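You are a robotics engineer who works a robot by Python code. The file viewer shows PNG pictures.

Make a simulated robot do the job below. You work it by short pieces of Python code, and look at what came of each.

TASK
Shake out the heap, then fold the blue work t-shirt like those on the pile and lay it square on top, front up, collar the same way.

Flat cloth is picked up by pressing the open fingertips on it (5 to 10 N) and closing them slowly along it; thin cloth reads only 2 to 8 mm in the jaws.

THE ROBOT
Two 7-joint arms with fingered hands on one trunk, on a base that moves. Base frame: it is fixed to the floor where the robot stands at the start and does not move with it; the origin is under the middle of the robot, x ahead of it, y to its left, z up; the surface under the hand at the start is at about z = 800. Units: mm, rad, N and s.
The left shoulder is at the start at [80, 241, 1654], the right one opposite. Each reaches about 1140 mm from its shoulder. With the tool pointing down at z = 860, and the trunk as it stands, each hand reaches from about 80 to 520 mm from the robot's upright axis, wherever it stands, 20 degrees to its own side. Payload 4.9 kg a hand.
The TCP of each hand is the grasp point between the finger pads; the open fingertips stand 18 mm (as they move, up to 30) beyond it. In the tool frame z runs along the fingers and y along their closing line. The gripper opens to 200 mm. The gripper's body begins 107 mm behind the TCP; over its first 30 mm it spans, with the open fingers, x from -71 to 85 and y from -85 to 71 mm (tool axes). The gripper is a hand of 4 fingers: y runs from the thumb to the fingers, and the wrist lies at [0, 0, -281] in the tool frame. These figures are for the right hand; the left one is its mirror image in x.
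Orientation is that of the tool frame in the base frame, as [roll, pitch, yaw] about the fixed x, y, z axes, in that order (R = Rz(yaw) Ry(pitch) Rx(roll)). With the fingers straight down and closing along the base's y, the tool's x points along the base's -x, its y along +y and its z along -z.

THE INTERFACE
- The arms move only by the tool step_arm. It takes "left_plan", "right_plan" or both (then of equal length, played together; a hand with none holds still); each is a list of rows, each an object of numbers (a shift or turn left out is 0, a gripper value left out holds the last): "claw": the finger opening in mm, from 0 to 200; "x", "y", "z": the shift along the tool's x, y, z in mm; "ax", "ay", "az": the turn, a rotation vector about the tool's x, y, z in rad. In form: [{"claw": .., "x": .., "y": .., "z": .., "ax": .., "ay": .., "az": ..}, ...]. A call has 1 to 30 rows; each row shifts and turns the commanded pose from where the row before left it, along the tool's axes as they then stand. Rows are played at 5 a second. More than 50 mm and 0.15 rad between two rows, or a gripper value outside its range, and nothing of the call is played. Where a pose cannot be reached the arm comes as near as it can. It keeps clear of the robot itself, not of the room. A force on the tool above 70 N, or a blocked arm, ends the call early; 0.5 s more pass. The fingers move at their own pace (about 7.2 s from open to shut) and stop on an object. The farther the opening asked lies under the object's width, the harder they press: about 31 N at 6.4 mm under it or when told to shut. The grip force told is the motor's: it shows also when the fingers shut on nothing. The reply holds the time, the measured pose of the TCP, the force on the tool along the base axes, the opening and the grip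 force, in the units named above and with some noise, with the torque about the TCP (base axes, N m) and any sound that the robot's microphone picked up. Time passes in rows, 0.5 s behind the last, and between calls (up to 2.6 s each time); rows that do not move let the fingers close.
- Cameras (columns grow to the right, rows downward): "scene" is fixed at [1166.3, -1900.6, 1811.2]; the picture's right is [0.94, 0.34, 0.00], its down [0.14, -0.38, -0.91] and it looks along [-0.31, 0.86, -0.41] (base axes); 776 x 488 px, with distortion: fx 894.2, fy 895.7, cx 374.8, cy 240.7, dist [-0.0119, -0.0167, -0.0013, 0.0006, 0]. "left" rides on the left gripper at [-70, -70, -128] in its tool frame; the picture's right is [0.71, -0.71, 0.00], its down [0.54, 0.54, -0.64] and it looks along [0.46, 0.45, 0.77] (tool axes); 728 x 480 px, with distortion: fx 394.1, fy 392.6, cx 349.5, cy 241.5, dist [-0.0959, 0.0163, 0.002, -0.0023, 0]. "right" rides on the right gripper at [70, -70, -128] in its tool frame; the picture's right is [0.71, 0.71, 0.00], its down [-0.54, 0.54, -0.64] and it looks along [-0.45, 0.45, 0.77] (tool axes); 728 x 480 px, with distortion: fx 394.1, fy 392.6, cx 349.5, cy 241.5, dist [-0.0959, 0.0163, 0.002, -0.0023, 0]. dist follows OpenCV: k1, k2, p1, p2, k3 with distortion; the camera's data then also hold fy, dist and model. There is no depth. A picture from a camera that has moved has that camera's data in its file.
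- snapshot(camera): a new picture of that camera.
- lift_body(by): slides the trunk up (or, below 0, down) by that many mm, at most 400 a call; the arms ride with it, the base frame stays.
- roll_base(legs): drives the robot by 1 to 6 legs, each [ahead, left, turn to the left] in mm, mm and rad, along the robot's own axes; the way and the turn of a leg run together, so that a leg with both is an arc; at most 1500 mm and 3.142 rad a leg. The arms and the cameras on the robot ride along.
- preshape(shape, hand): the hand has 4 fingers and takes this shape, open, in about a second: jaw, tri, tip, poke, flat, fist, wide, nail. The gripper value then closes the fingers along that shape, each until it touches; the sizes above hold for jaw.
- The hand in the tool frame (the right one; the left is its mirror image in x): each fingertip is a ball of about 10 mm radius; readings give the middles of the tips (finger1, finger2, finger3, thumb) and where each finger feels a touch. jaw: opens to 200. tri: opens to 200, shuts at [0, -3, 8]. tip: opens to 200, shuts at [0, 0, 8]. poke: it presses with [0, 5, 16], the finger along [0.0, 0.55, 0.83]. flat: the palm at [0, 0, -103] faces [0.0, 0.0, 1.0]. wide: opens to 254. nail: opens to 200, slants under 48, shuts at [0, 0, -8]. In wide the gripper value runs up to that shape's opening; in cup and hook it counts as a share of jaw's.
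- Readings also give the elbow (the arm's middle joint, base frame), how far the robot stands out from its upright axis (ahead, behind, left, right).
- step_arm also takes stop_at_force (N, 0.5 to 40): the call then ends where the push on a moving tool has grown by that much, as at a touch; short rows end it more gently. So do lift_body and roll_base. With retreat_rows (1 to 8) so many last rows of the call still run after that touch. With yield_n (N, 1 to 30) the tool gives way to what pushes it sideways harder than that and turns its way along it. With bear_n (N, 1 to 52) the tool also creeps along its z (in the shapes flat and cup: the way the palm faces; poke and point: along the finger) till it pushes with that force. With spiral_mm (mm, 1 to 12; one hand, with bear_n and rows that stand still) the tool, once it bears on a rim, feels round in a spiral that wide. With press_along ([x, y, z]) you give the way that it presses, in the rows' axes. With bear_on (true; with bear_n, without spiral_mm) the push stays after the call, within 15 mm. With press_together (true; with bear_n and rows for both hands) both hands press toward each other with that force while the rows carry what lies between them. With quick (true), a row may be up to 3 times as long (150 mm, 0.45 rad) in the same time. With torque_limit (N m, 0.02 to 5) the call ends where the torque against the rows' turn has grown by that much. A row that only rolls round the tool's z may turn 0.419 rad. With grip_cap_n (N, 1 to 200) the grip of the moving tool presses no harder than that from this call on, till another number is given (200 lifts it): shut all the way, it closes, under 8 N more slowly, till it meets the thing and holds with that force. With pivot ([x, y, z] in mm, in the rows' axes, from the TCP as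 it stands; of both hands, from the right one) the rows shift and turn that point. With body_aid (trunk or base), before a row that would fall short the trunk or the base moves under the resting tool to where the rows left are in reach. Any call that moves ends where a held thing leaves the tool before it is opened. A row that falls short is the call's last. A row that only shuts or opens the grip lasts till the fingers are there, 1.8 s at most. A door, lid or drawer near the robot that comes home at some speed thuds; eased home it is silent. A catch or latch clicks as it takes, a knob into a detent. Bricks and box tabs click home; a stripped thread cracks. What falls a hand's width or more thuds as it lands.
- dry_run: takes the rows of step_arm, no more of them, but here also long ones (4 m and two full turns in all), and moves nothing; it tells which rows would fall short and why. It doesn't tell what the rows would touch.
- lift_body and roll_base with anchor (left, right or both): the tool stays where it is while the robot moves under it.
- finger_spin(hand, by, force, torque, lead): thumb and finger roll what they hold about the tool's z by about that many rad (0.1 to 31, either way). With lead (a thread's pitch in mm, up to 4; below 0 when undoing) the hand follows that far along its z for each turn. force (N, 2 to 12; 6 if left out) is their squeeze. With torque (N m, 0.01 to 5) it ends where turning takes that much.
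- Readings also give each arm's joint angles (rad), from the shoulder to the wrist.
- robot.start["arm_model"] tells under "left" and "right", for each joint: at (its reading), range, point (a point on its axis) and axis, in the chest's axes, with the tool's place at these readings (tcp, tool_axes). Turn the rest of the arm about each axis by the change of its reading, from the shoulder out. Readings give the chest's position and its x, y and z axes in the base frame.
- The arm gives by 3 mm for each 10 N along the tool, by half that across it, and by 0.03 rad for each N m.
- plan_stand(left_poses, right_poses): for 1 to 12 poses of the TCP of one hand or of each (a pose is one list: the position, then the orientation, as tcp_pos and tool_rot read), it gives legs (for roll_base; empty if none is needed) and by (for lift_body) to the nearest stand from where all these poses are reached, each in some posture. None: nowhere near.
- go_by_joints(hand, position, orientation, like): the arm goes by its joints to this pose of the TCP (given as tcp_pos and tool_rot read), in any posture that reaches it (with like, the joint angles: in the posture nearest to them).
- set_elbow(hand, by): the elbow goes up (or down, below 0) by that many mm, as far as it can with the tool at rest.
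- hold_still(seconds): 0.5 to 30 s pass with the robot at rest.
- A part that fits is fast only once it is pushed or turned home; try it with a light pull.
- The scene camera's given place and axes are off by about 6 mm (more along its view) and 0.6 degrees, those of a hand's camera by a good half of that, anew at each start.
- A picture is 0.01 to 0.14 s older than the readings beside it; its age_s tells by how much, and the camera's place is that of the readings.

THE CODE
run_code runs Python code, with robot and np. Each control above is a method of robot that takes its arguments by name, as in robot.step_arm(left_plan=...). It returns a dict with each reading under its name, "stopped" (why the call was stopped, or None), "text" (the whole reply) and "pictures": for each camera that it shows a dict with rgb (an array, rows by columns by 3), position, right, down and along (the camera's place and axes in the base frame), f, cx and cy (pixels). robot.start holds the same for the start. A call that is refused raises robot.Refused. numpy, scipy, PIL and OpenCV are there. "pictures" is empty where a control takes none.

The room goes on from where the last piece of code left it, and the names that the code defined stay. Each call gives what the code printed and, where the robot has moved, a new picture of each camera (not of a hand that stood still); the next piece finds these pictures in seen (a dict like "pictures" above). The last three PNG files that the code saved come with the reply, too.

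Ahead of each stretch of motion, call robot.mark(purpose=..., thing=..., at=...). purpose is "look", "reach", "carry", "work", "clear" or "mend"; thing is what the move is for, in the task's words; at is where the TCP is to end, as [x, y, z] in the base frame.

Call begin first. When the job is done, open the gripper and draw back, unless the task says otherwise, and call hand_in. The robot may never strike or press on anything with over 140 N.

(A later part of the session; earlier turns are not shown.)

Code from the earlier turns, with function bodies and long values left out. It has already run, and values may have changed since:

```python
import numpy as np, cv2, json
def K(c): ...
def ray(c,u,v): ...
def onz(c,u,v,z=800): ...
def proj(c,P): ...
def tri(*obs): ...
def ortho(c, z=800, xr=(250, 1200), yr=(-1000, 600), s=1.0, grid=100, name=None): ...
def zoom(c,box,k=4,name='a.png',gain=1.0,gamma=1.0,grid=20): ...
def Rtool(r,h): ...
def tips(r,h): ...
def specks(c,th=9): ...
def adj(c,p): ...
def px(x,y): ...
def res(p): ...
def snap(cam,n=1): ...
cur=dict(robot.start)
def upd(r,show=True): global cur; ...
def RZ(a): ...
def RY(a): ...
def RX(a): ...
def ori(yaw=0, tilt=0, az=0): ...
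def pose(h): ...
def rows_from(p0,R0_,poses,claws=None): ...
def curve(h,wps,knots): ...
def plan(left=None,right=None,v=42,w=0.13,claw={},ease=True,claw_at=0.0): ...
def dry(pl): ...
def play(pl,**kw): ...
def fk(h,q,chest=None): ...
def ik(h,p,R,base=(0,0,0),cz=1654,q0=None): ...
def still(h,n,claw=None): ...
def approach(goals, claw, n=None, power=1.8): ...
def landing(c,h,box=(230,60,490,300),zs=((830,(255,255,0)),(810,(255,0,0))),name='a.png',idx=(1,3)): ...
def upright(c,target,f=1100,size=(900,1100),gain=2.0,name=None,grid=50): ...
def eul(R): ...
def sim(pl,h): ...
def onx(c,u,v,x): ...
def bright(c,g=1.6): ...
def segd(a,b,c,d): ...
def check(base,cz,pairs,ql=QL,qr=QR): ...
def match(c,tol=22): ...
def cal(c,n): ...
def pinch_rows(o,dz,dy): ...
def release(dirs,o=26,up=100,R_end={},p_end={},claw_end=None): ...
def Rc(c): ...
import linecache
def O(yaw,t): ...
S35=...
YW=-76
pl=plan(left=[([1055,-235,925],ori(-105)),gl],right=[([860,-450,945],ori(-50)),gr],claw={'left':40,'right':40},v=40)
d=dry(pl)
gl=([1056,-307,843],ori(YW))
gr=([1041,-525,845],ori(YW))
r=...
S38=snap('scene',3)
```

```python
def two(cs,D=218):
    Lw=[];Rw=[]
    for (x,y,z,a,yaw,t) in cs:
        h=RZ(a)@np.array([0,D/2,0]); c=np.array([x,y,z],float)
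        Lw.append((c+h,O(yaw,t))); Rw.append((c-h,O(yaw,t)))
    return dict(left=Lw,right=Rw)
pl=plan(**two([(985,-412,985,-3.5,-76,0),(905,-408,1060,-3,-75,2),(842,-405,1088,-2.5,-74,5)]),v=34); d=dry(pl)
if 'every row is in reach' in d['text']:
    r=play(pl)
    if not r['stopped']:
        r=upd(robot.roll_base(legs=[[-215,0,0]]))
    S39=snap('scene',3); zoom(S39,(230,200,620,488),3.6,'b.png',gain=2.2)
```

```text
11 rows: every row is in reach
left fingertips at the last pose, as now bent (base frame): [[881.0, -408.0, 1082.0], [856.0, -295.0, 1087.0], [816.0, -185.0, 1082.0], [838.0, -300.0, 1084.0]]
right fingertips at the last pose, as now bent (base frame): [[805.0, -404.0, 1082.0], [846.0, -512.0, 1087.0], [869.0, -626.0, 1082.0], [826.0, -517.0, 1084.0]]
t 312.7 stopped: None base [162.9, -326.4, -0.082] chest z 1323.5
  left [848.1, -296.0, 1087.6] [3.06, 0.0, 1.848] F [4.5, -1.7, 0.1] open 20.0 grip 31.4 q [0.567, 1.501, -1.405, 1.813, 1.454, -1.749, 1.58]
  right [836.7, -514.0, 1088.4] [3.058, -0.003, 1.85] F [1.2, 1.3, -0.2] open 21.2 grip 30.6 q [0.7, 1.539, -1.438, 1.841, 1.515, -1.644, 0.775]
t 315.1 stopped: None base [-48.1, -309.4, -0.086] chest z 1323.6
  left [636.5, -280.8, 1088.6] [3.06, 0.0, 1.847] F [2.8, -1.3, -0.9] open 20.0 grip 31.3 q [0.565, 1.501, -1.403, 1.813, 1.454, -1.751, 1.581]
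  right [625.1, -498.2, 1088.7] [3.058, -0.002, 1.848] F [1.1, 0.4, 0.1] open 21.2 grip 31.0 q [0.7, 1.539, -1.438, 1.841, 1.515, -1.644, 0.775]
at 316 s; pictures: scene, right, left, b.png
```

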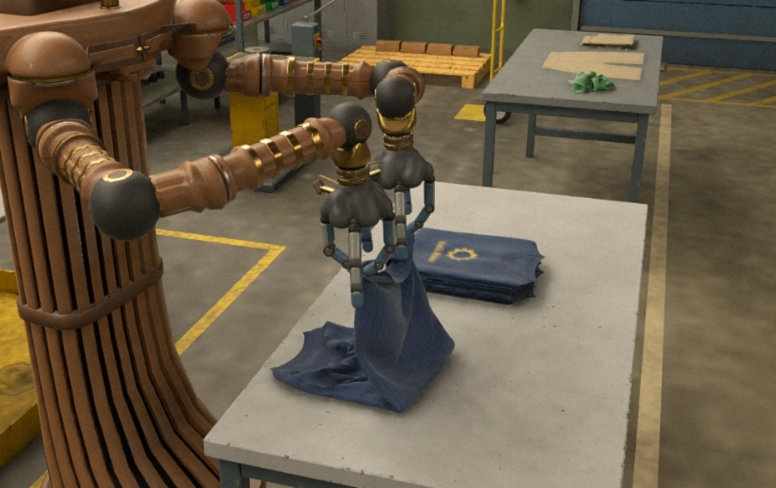

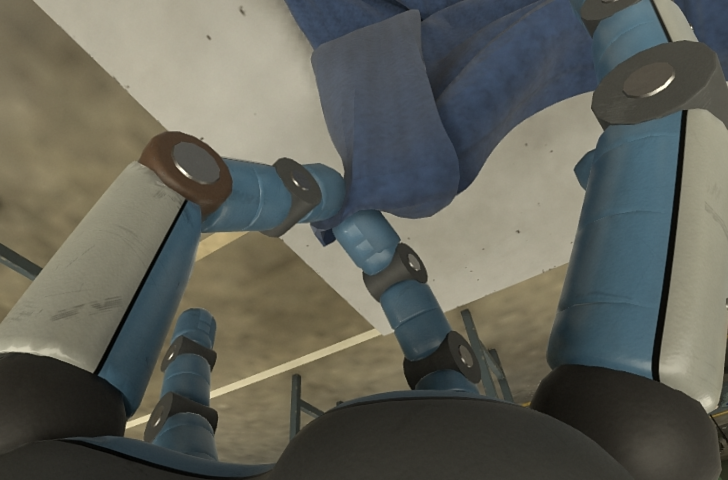

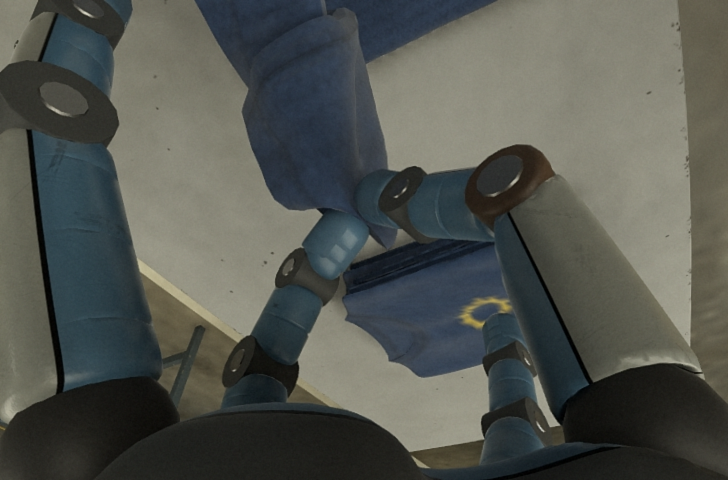

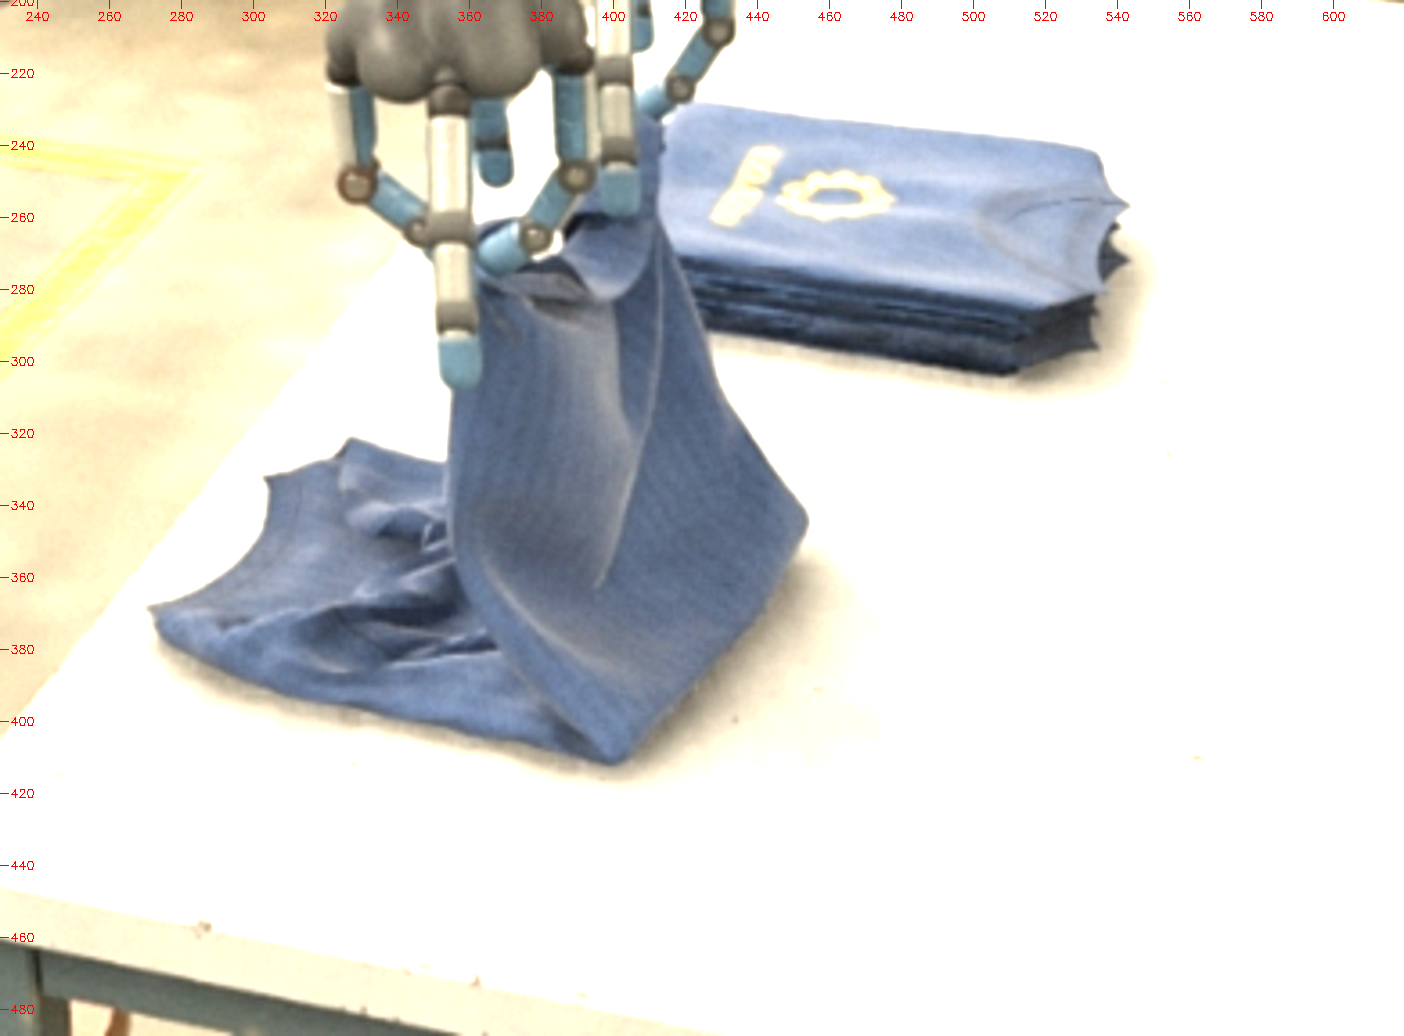

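```python
zoom(S39,(335,220,465,340),9,'b.png',gain=2.6,grid=10)
R39=snap('right',2); L39=snap('left',2)
zoom(R39,(240,0,640,280),3.2,'c.png',gain=2.2); zoom(L39,(150,0,550,280),3.2,'a.png',gain=2.2)
print(onz(S39,400,412,806),onz(S39,453,348,815),onz(S39,271,368,806),onz(S39,303,332,806))
```

```text
[ 709.9 -518.7  806. ] [ 746.2 -263.5  815. ] [ 403.7 -460.2  806. ] [ 404.6 -297.3  806. ]
at 316 s; pictures: b.png, c.png, a.png
```

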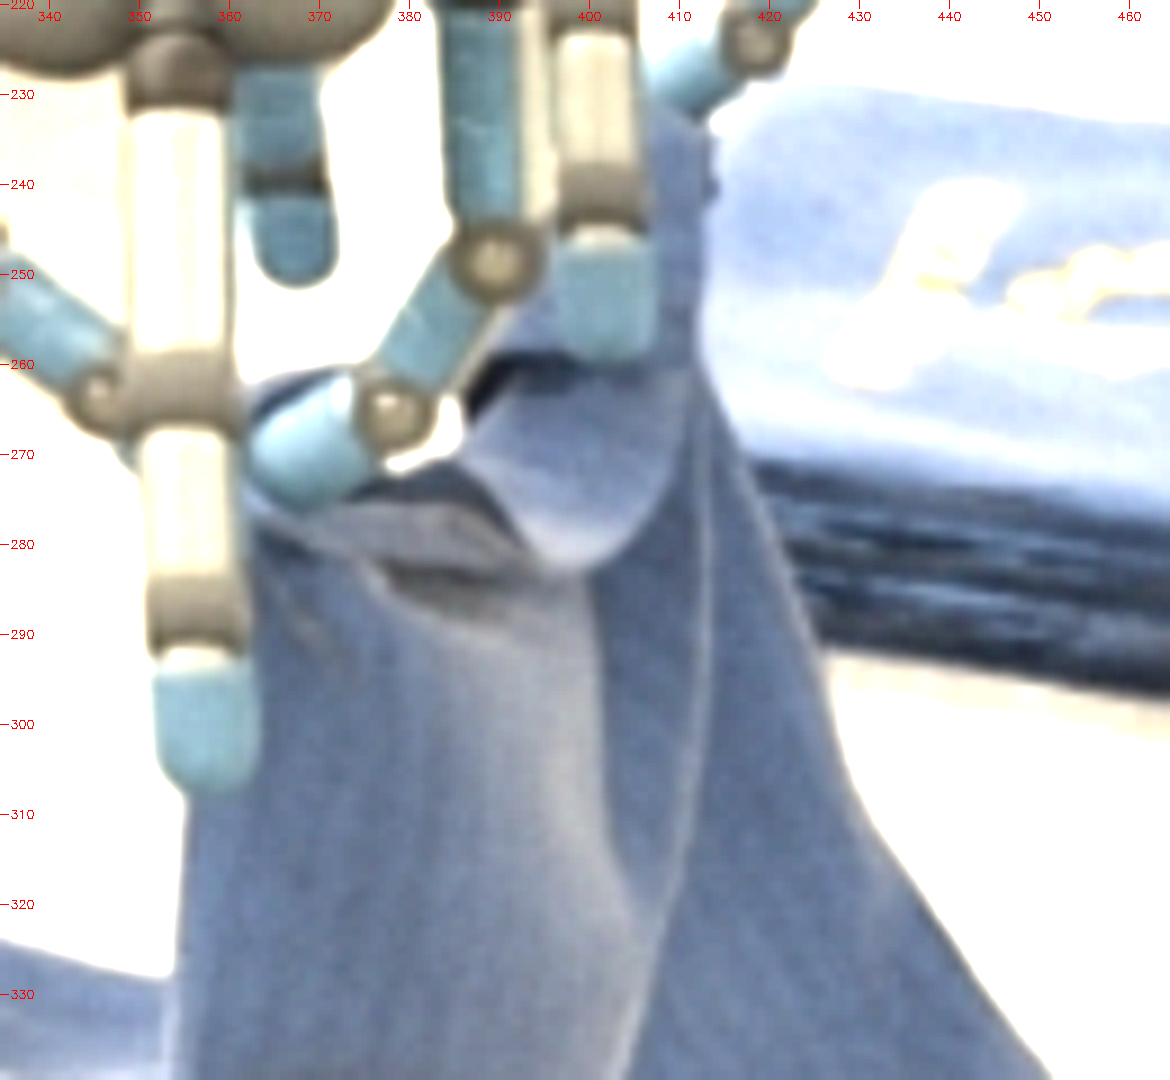

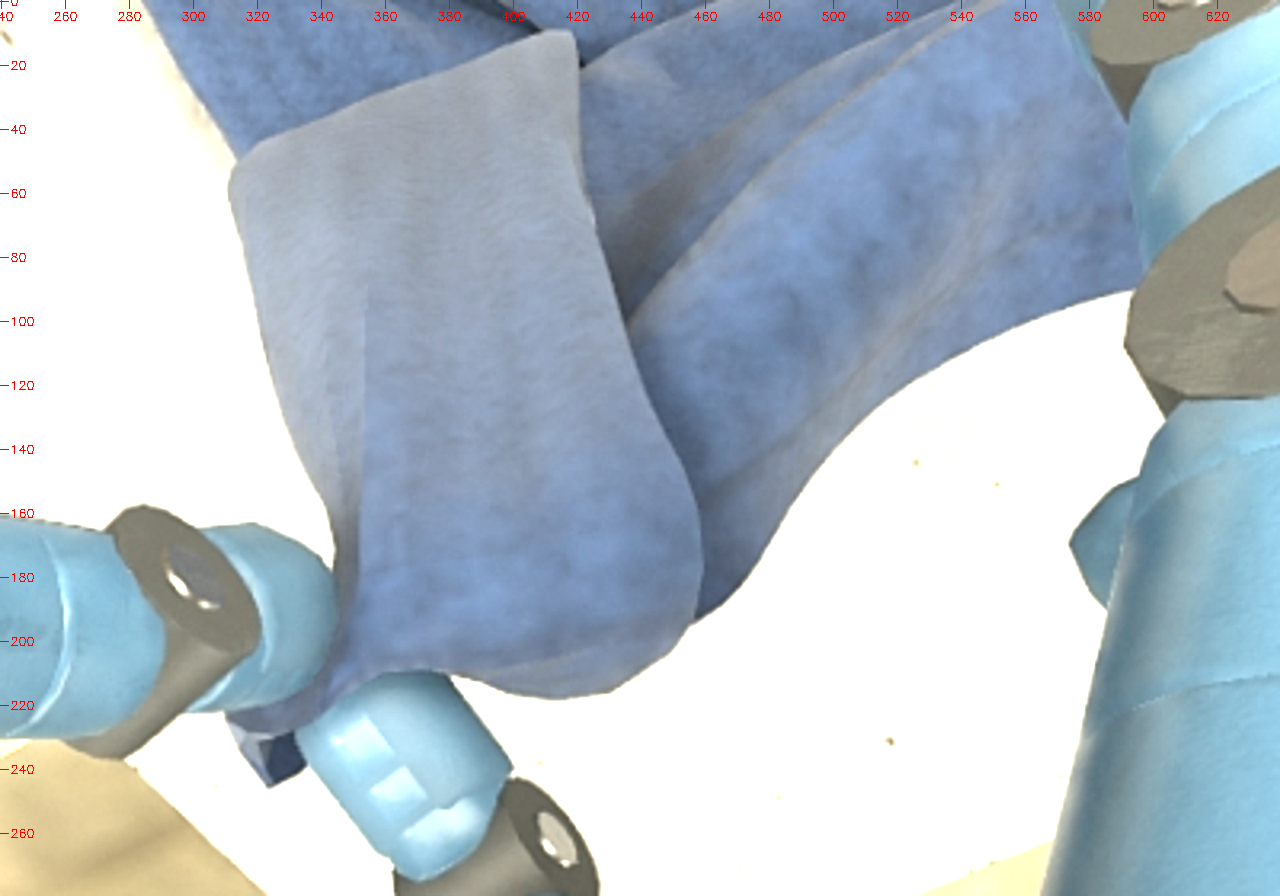

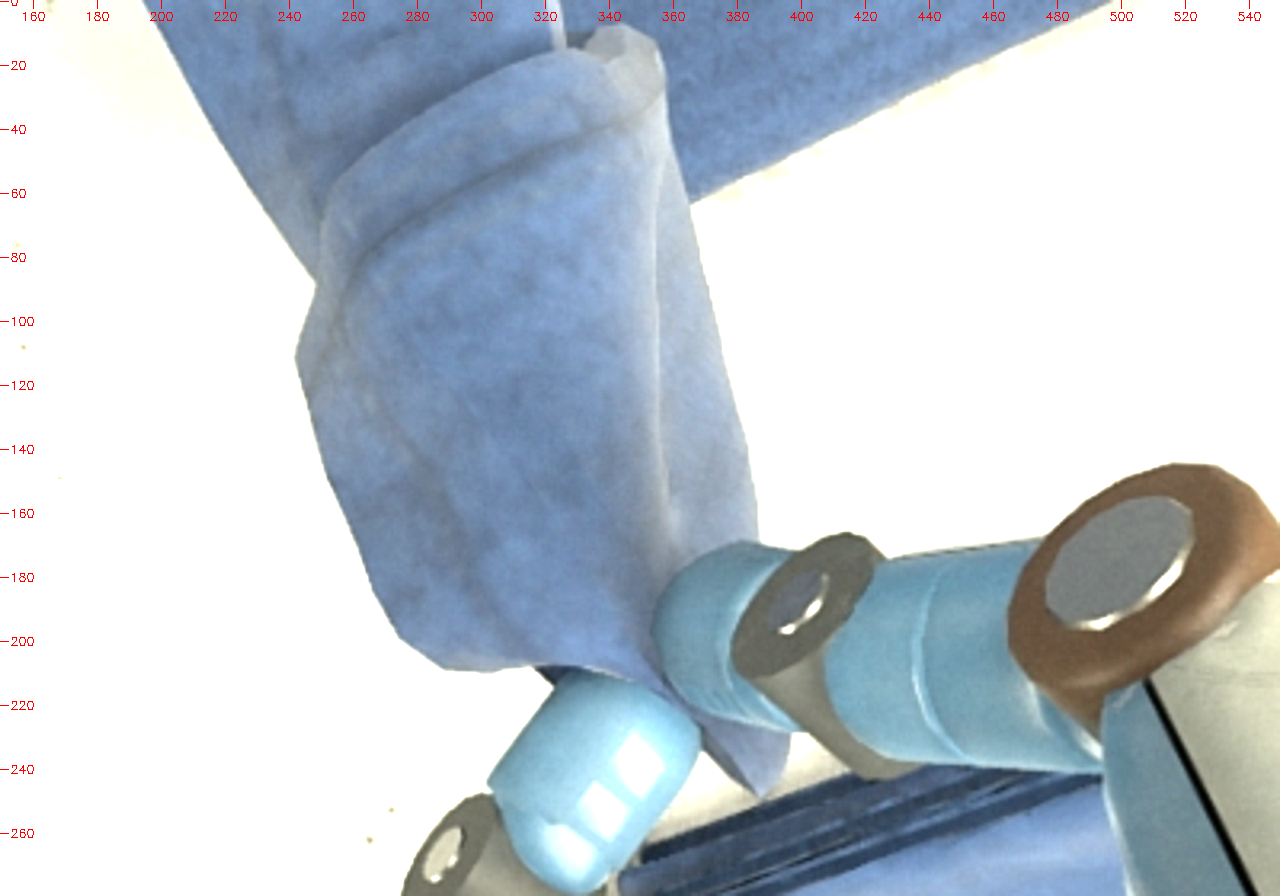

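```python
pl=plan(left=[([690,-286,1088],O(-74,2)),([742,-291,1076],O(-74,0))],right=[([690,-505,1080],O(-74,2)),([752,-511,1056],O(-74,0))],v=22); d=dry(pl)
if 'every row is in reach' in d['text']:
    r=play(pl)
    S39=snap('scene',3); zoom(S39,(255,220,555,440),4.6,'b.png',gain=2.3)
```

```text
8 rows: every row is in reach
left fingertips at the last pose, as now bent (base frame): [[775.0, -403.0, 1070.0], [750.0, -290.0, 1074.0], [711.0, -180.0, 1070.0], [732.0, -295.0, 1073.0]]
right fingertips at the last pose, as now bent (base frame): [[721.0, -401.0, 1050.0], [761.0, -509.0, 1054.0], [784.0, -623.0, 1050.0], [742.0, -515.0, 1053.0]]
t 318.4 stopped: None base [-47.8, -309.4, -0.086] chest z 1324.3
  left [742.7, -291.8, 1076.1] [3.14, 0.004, 1.845] F [2.2, -0.9, -3.3] open 20.0 grip 31.3 q [0.428, 1.506, -1.403, 1.384, 1.47, -1.717, 1.302]
  right [752.7, -511.6, 1055.7] [3.136, -0.002, 1.85] F [0.4, 1.0, 0.1] open 21.2 grip 31.1 q [0.485, 1.539, -1.489, 1.316, 1.515, -1.634, 0.466]
at 319 s; pictures: scene, right, left, b.png
```

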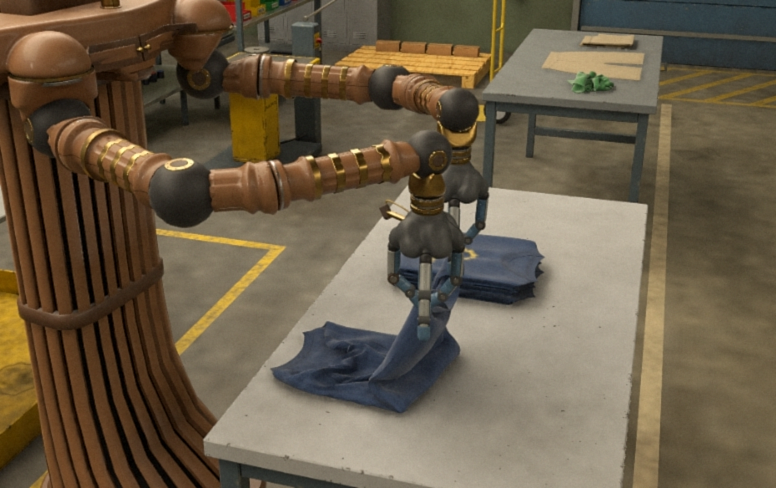

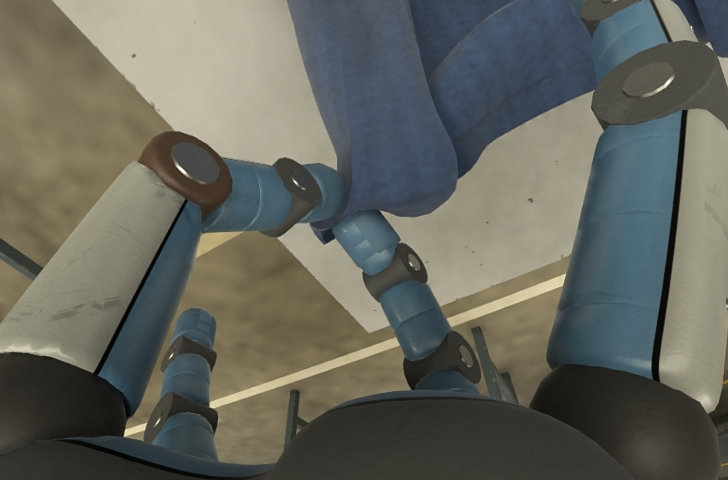

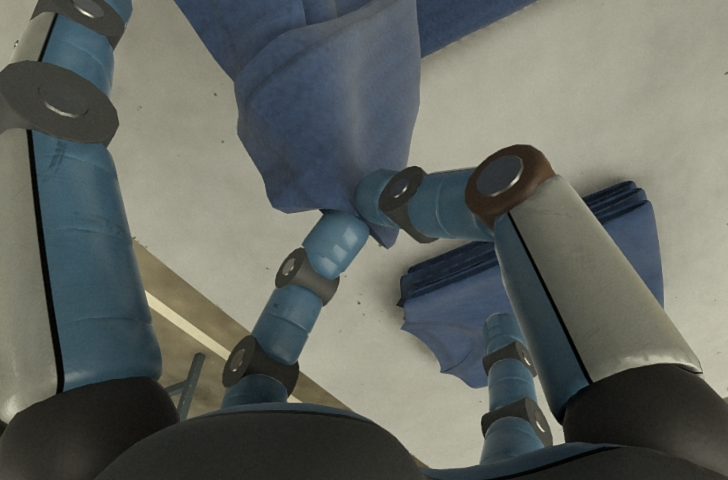

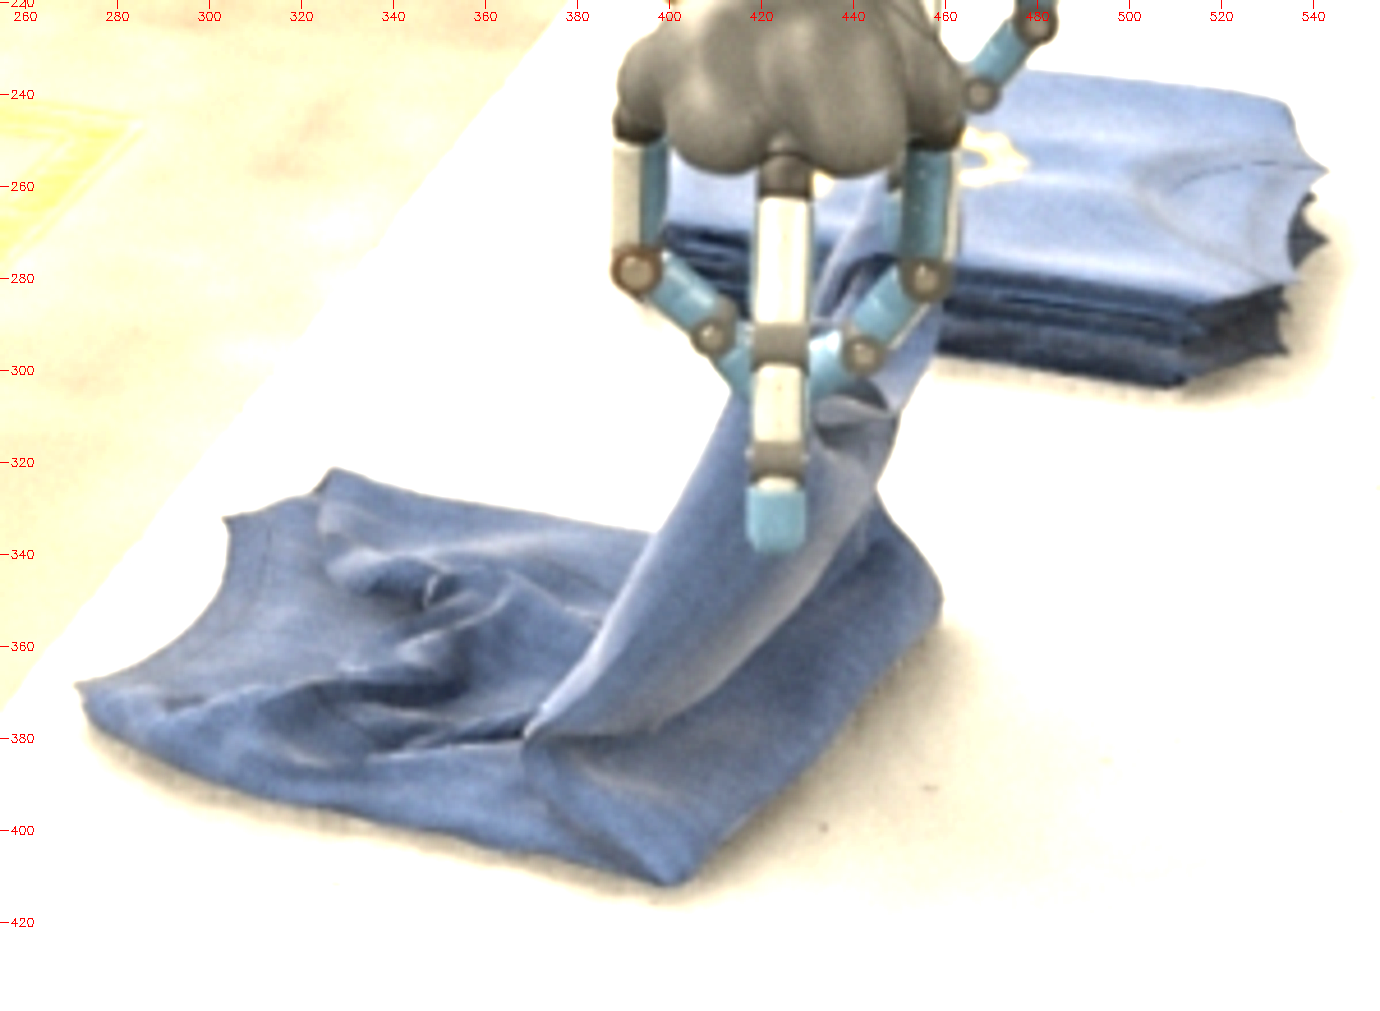

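```python
robot.mark(purpose='mend',thing='blue work t-shirt (half fold kinked too near on the right)',at=[948,-410,990])
pl=plan(left=[([826,-295,1086],O(-74,5)),([902,-299,1050],O(-75,14)),([954,-302,992],O(-76,22))],right=[([820,-513,1076],O(-74,5)),([890,-517,1046],O(-75,14)),([942,-520,990],O(-76,22))],v=28); d=dry(pl)
if 'every row is in reach' in d['text']:
    r=play(pl)
    S39=snap('scene',3); zoom(S39,(255,240,615,460),3.9,'b.png',gain=2.3)
```

```text
11 rows: every row is in reach
left fingertips at the last pose, as now bent (base frame): [[985.0, -413.0, 985.0], [962.0, -299.0, 992.0], [928.0, -188.0, 986.0], [945.0, -303.0, 984.0]]
right fingertips at the last pose, as now bent (base frame): [[916.0, -409.0, 983.0], [950.0, -518.0, 990.0], [971.0, -633.0, 984.0], [932.0, -523.0, 982.0]]
t 322.1 stopped: None base [-47.8, -309.4, -0.086] chest z 1317.0
  left [954.1, -301.8, 990.6] [2.758, -0.007, 1.815] F [2.3, -1.3, -1.1] open 19.8 grip 31.3 q [0.124, 1.477, -1.524, 0.731, 1.148, -1.309, 0.983]
  right [941.9, -520.8, 988.5] [2.766, 0.004, 1.813] F [0.2, 0.2, -0.9] open 21.0 grip 31.4 q [0.295, 1.445, -1.461, 0.815, 1.323, -1.19, 0.206]
at 322 s; pictures: scene, right, left, b.png
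```

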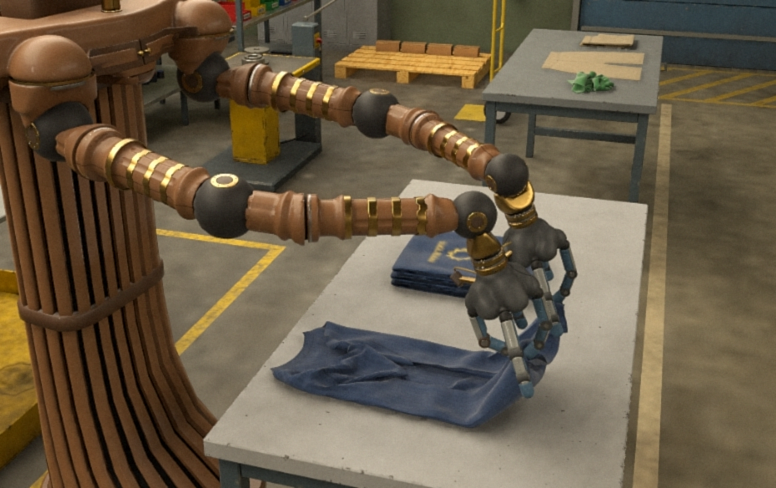

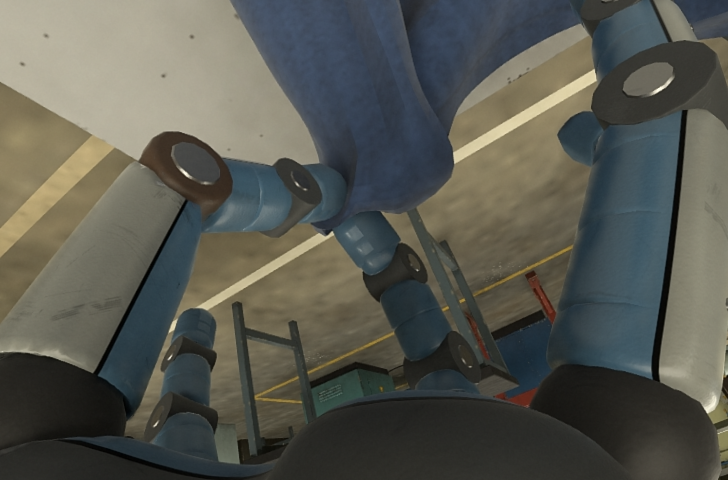

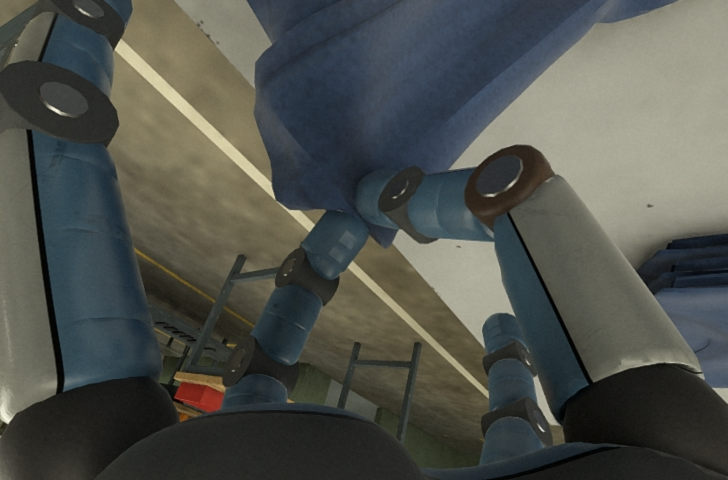

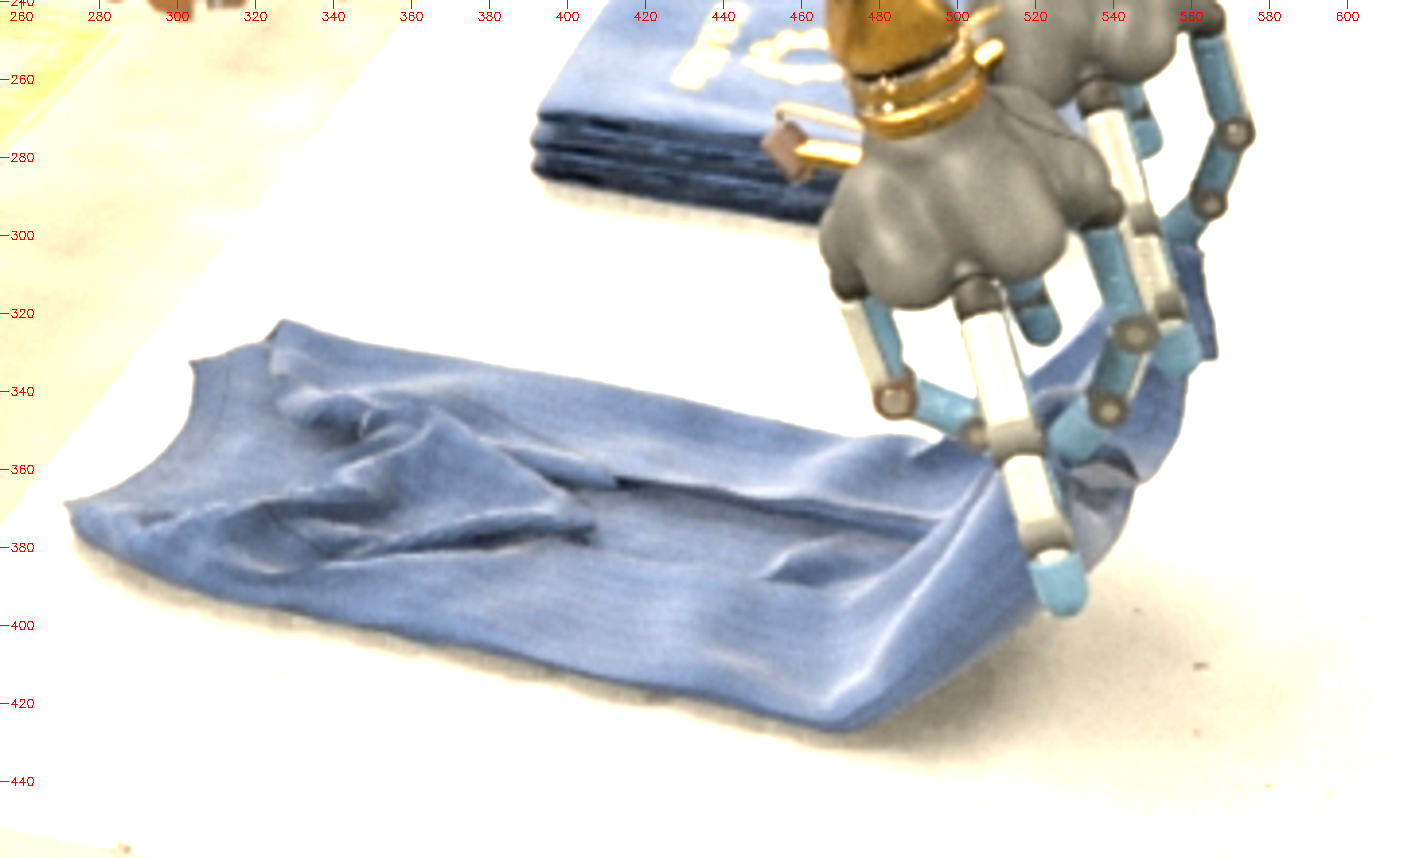

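```python
robot.mark(purpose='work',thing='blue work t-shirt (fold the hem up to the shoulders)',at=[475,-388,855])
pl=plan(**two([(870,-406,1022,-3,-75,14),(770,-400,1032,-2.5,-74,10),(650,-393,1018,-2,-74,14)]),v=30); d=dry(pl)
if 'every row is in reach' in d['text']:
    r=play(pl)
    S39=snap('scene',3); zoom(S39,(255,220,555,440),4.6,'b.png',gain=2.3)
```

```text
12 rows: every row is in reach
left fingertips at the last pose, as now bent (base frame): [[687.0, -395.0, 1013.0], [662.0, -282.0, 1018.0], [622.0, -173.0, 1012.0], [644.0, -287.0, 1013.0]]
right fingertips at the last pose, as now bent (base frame): [[615.0, -392.0, 1012.0], [654.0, -500.0, 1018.0], [679.0, -613.0, 1012.0], [637.0, -505.0, 1012.0]]
t 325.7 stopped: None base [-47.8, -309.4, -0.086] chest z 1317.8
  left [653.4, -284.7, 1018.4] [2.901, 0.002, 1.855] F [3.8, -2.4, 0.2] open 19.8 grip 31.4 q [0.565, 1.464, -1.536, 1.873, 1.234, -1.653, 1.653]
  right [645.5, -502.1, 1018.2] [2.897, 0.0, 1.848] F [0.8, -0.6, -0.9] open 21.0 grip 30.5 q [0.766, 1.466, -1.543, 1.92, 1.304, -1.459, 0.794]
at 326 s; pictures: scene, right, left, b.png
```

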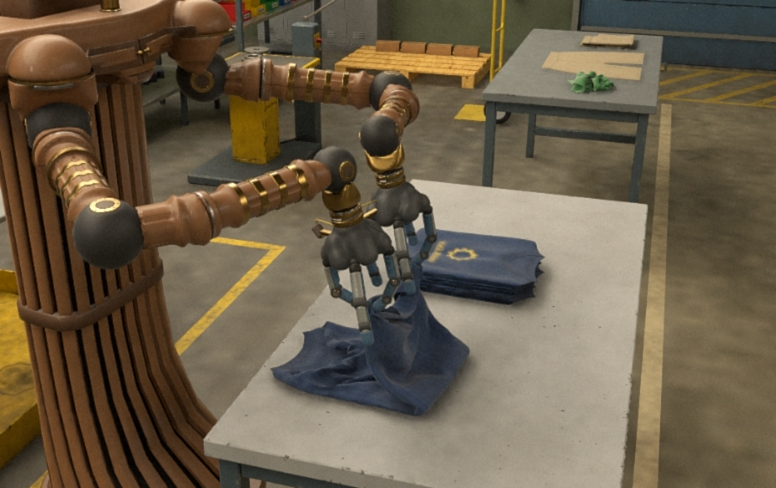

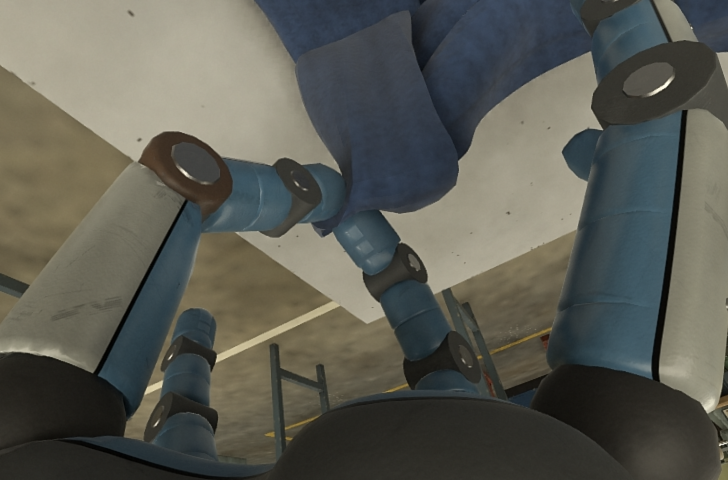

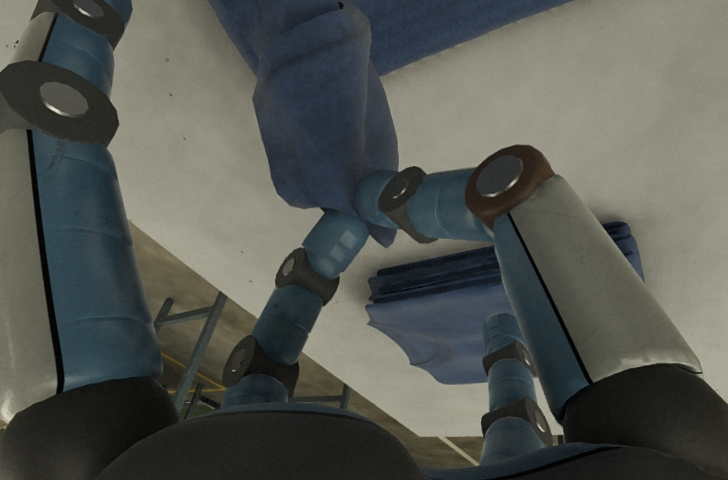

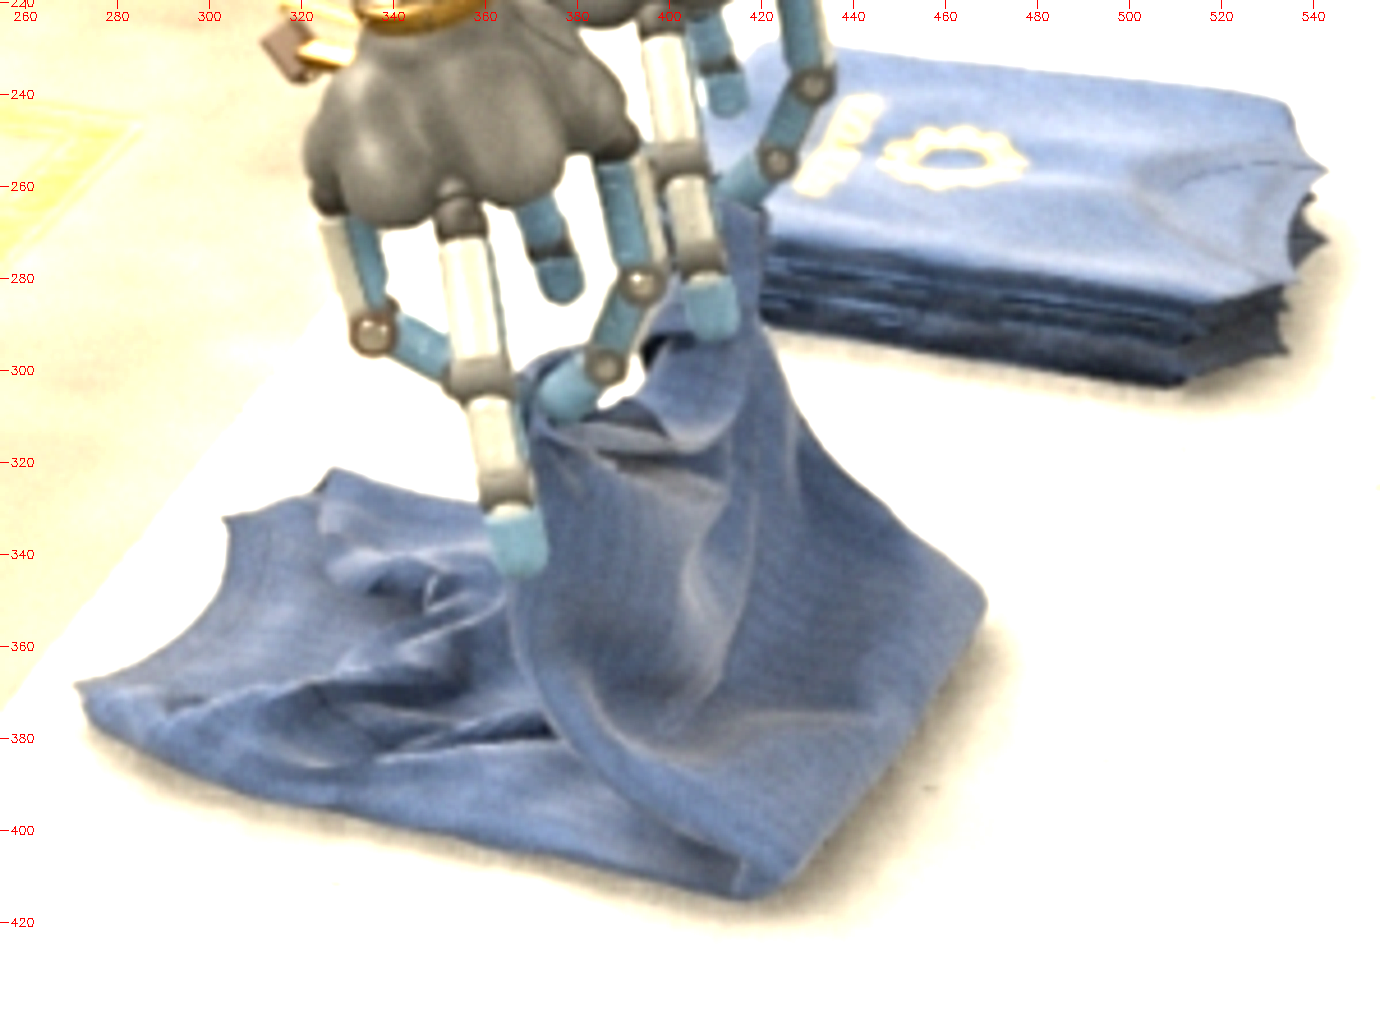

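```python
print(onz(S39,427,410,815),onz(S39,469,352,818))
pl=plan(**two([(580,-390,965,-1.5,-74,22),(522,-388,905,-1,-74,28)]),v=24); d=dry(pl)
if 'every row is in reach' in d['text']:
    r=play(pl)
    S40=snap('scene',3); zoom(S40,(255,260,495,440),5.6,'b.png',gain=2.3)
    ortho(bright(S40,1.8),z=815,xr=(340,860),yr=(-620,-160),s=2,grid=50,name='a.png')
```

```text
[ 760.9 -506.8  815. ] [ 784.2 -272.8  818. ]
9 rows: every row is in reach
left fingertips at the last pose, as now bent (base frame): [[559.0, -389.0, 899.0], [532.0, -276.0, 907.0], [495.0, -166.0, 899.0], [517.0, -281.0, 897.0]]
right fingertips at the last pose, as now bent (base frame): [[491.0, -386.0, 899.0], [529.0, -495.0, 907.0], [555.0, -608.0, 899.0], [513.0, -500.0, 897.0]]
t 328.5 stopped: None base [-47.8, -309.4, -0.086] chest z 1318.0
  left [524.1, -279.3, 905.1] [2.651, 0.0, 1.848] F [6.3, -1.8, 0.4] open 19.2 grip 31.5 q [0.565, 1.346, -1.878, 2.25, 0.773, -1.728, 2.08]
  right [520.3, -497.8, 904.1] [2.655, -0.007, 1.854] F [0.5, 1.7, 0.1] open 21.0 grip 31.4 q [1.042, 1.257, -1.88, 2.346, 0.717, -1.312, 1.04]
at 329 s; pictures: scene, right, left, b.png, a.png
```

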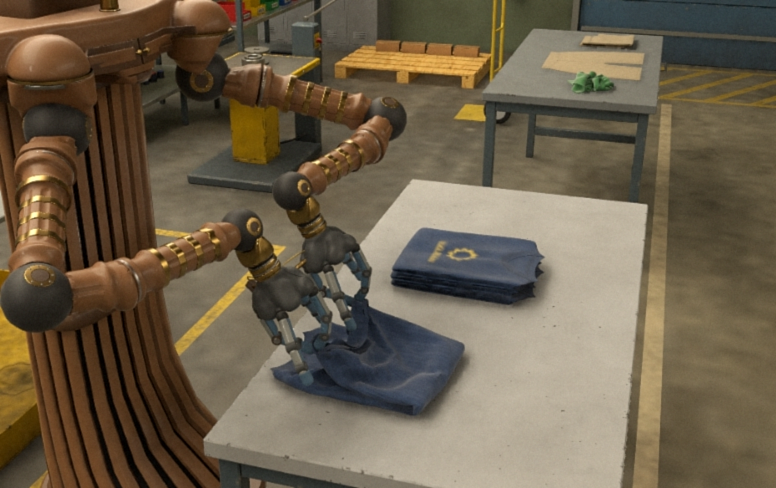

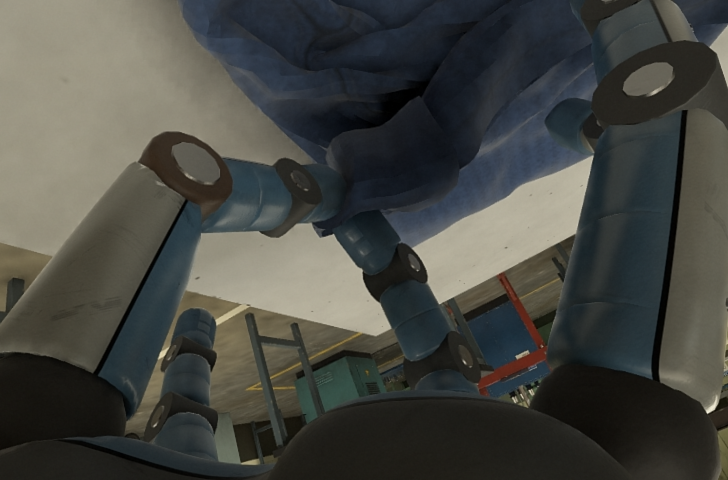

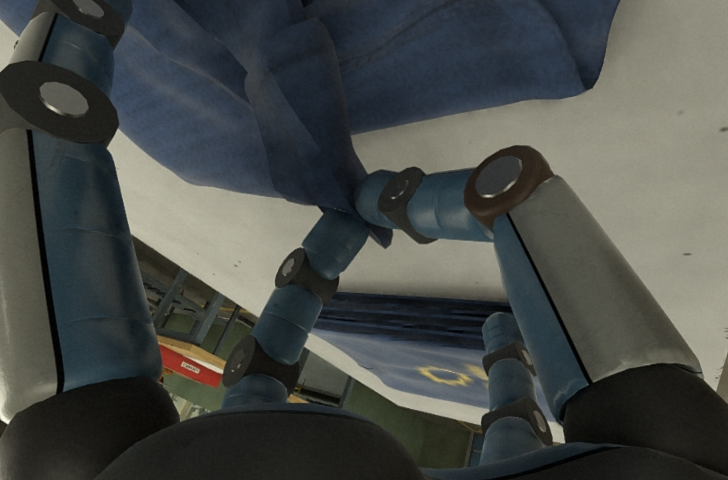

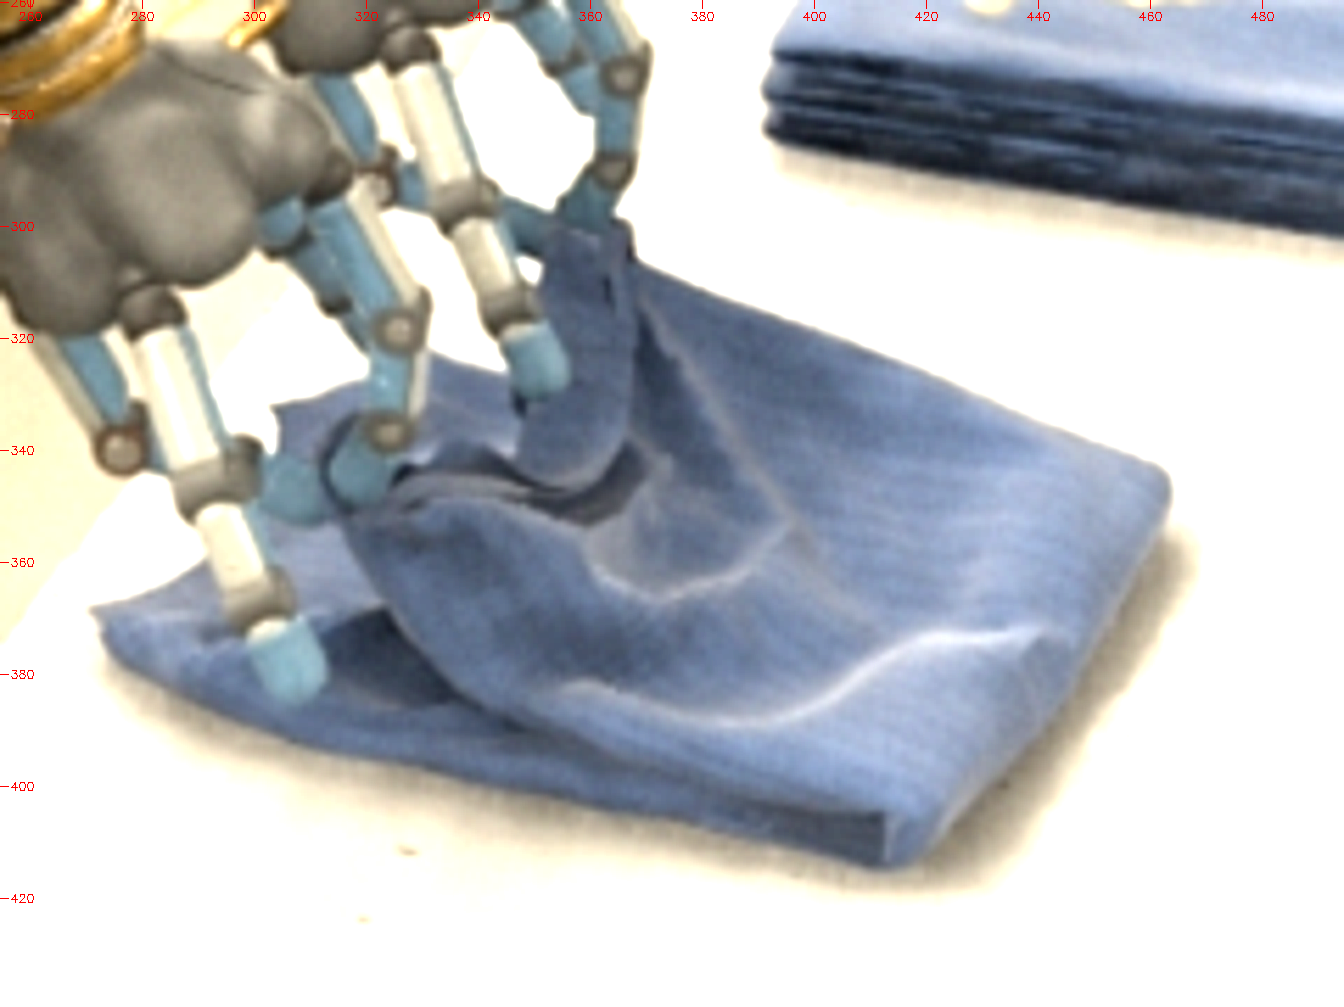

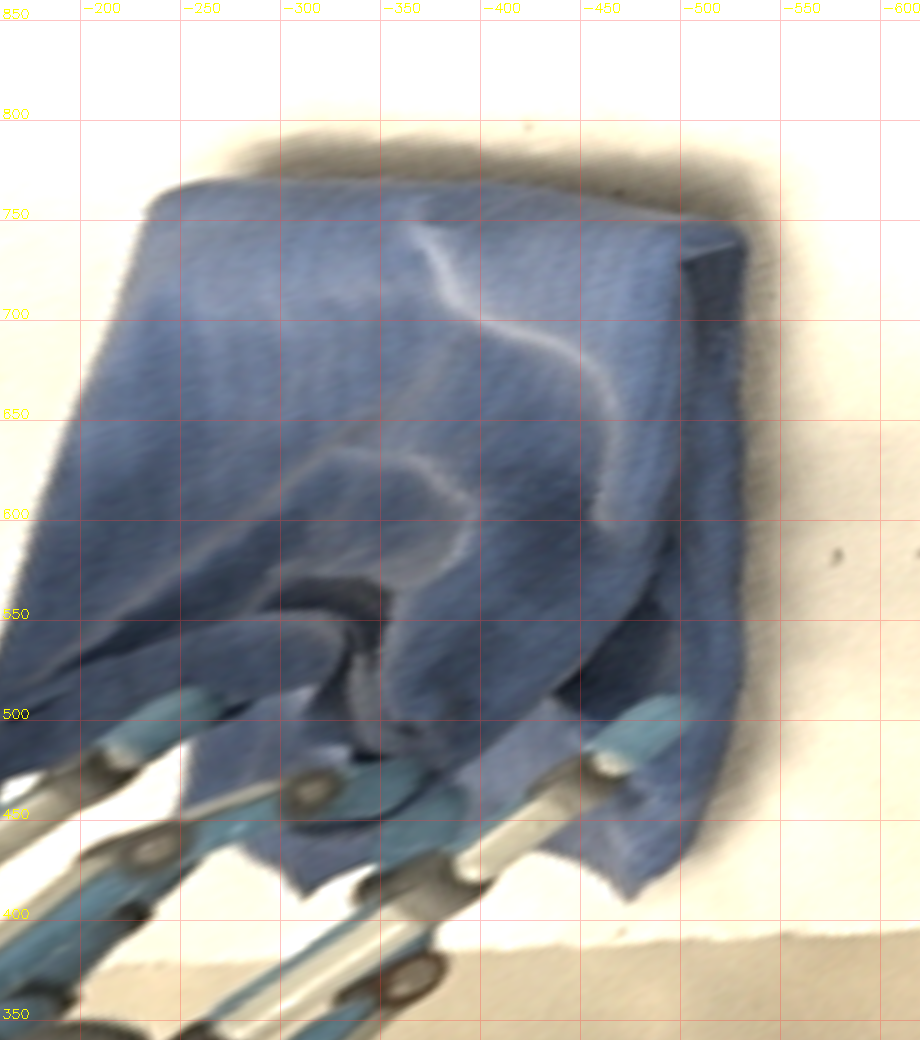

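```python
pl=plan(left=[([496,-271,885],None),([474,-268,866],None)],right=[([500,-505,884],None),([484,-508,864],None)],v=12); d=dry(pl)
if 'every row is in reach' in d['text']:
    r=play(pl)
    S40=snap('scene',3); zoom(S40,(235,260,495,440),5.4,'b.png',gain=2.3)
    ortho(bright(S40,1.8),z=815,xr=(340,860),yr=(-620,-160),s=2,grid=50,name='a.png')
```

```text
8 rows: every row is in reach
left fingertips at the last pose, as now bent (base frame): [[509.0, -378.0, 860.0], [482.0, -266.0, 867.0], [445.0, -155.0, 860.0], [466.0, -270.0, 858.0]]
right fingertips at the last pose, as now bent (base frame): [[455.0, -397.0, 859.0], [493.0, -505.0, 866.0], [519.0, -619.0, 858.0], [477.0, -510.0, 857.0]]
t 331.2 stopped: None base [-47.8, -309.4, -0.086] chest z 1318.0
  left [474.1, -267.9, 865.9] [2.651, 0.0, 1.848] F [6.0, -3.1, -0.1] open 19.2 grip 30.9 q [0.578, 1.288, -1.997, 2.318, 0.668, -1.754, 2.169]
  right [483.9, -508.1, 863.7] [2.655, -0.007, 1.854] F [0.3, 1.2, 0.8] open 21.0 grip 30.8 q [1.127, 1.21, -2.011, 2.381, 0.593, -1.283, 1.042]
at 332 s; pictures: scene, right, left, b.png, a.png
```

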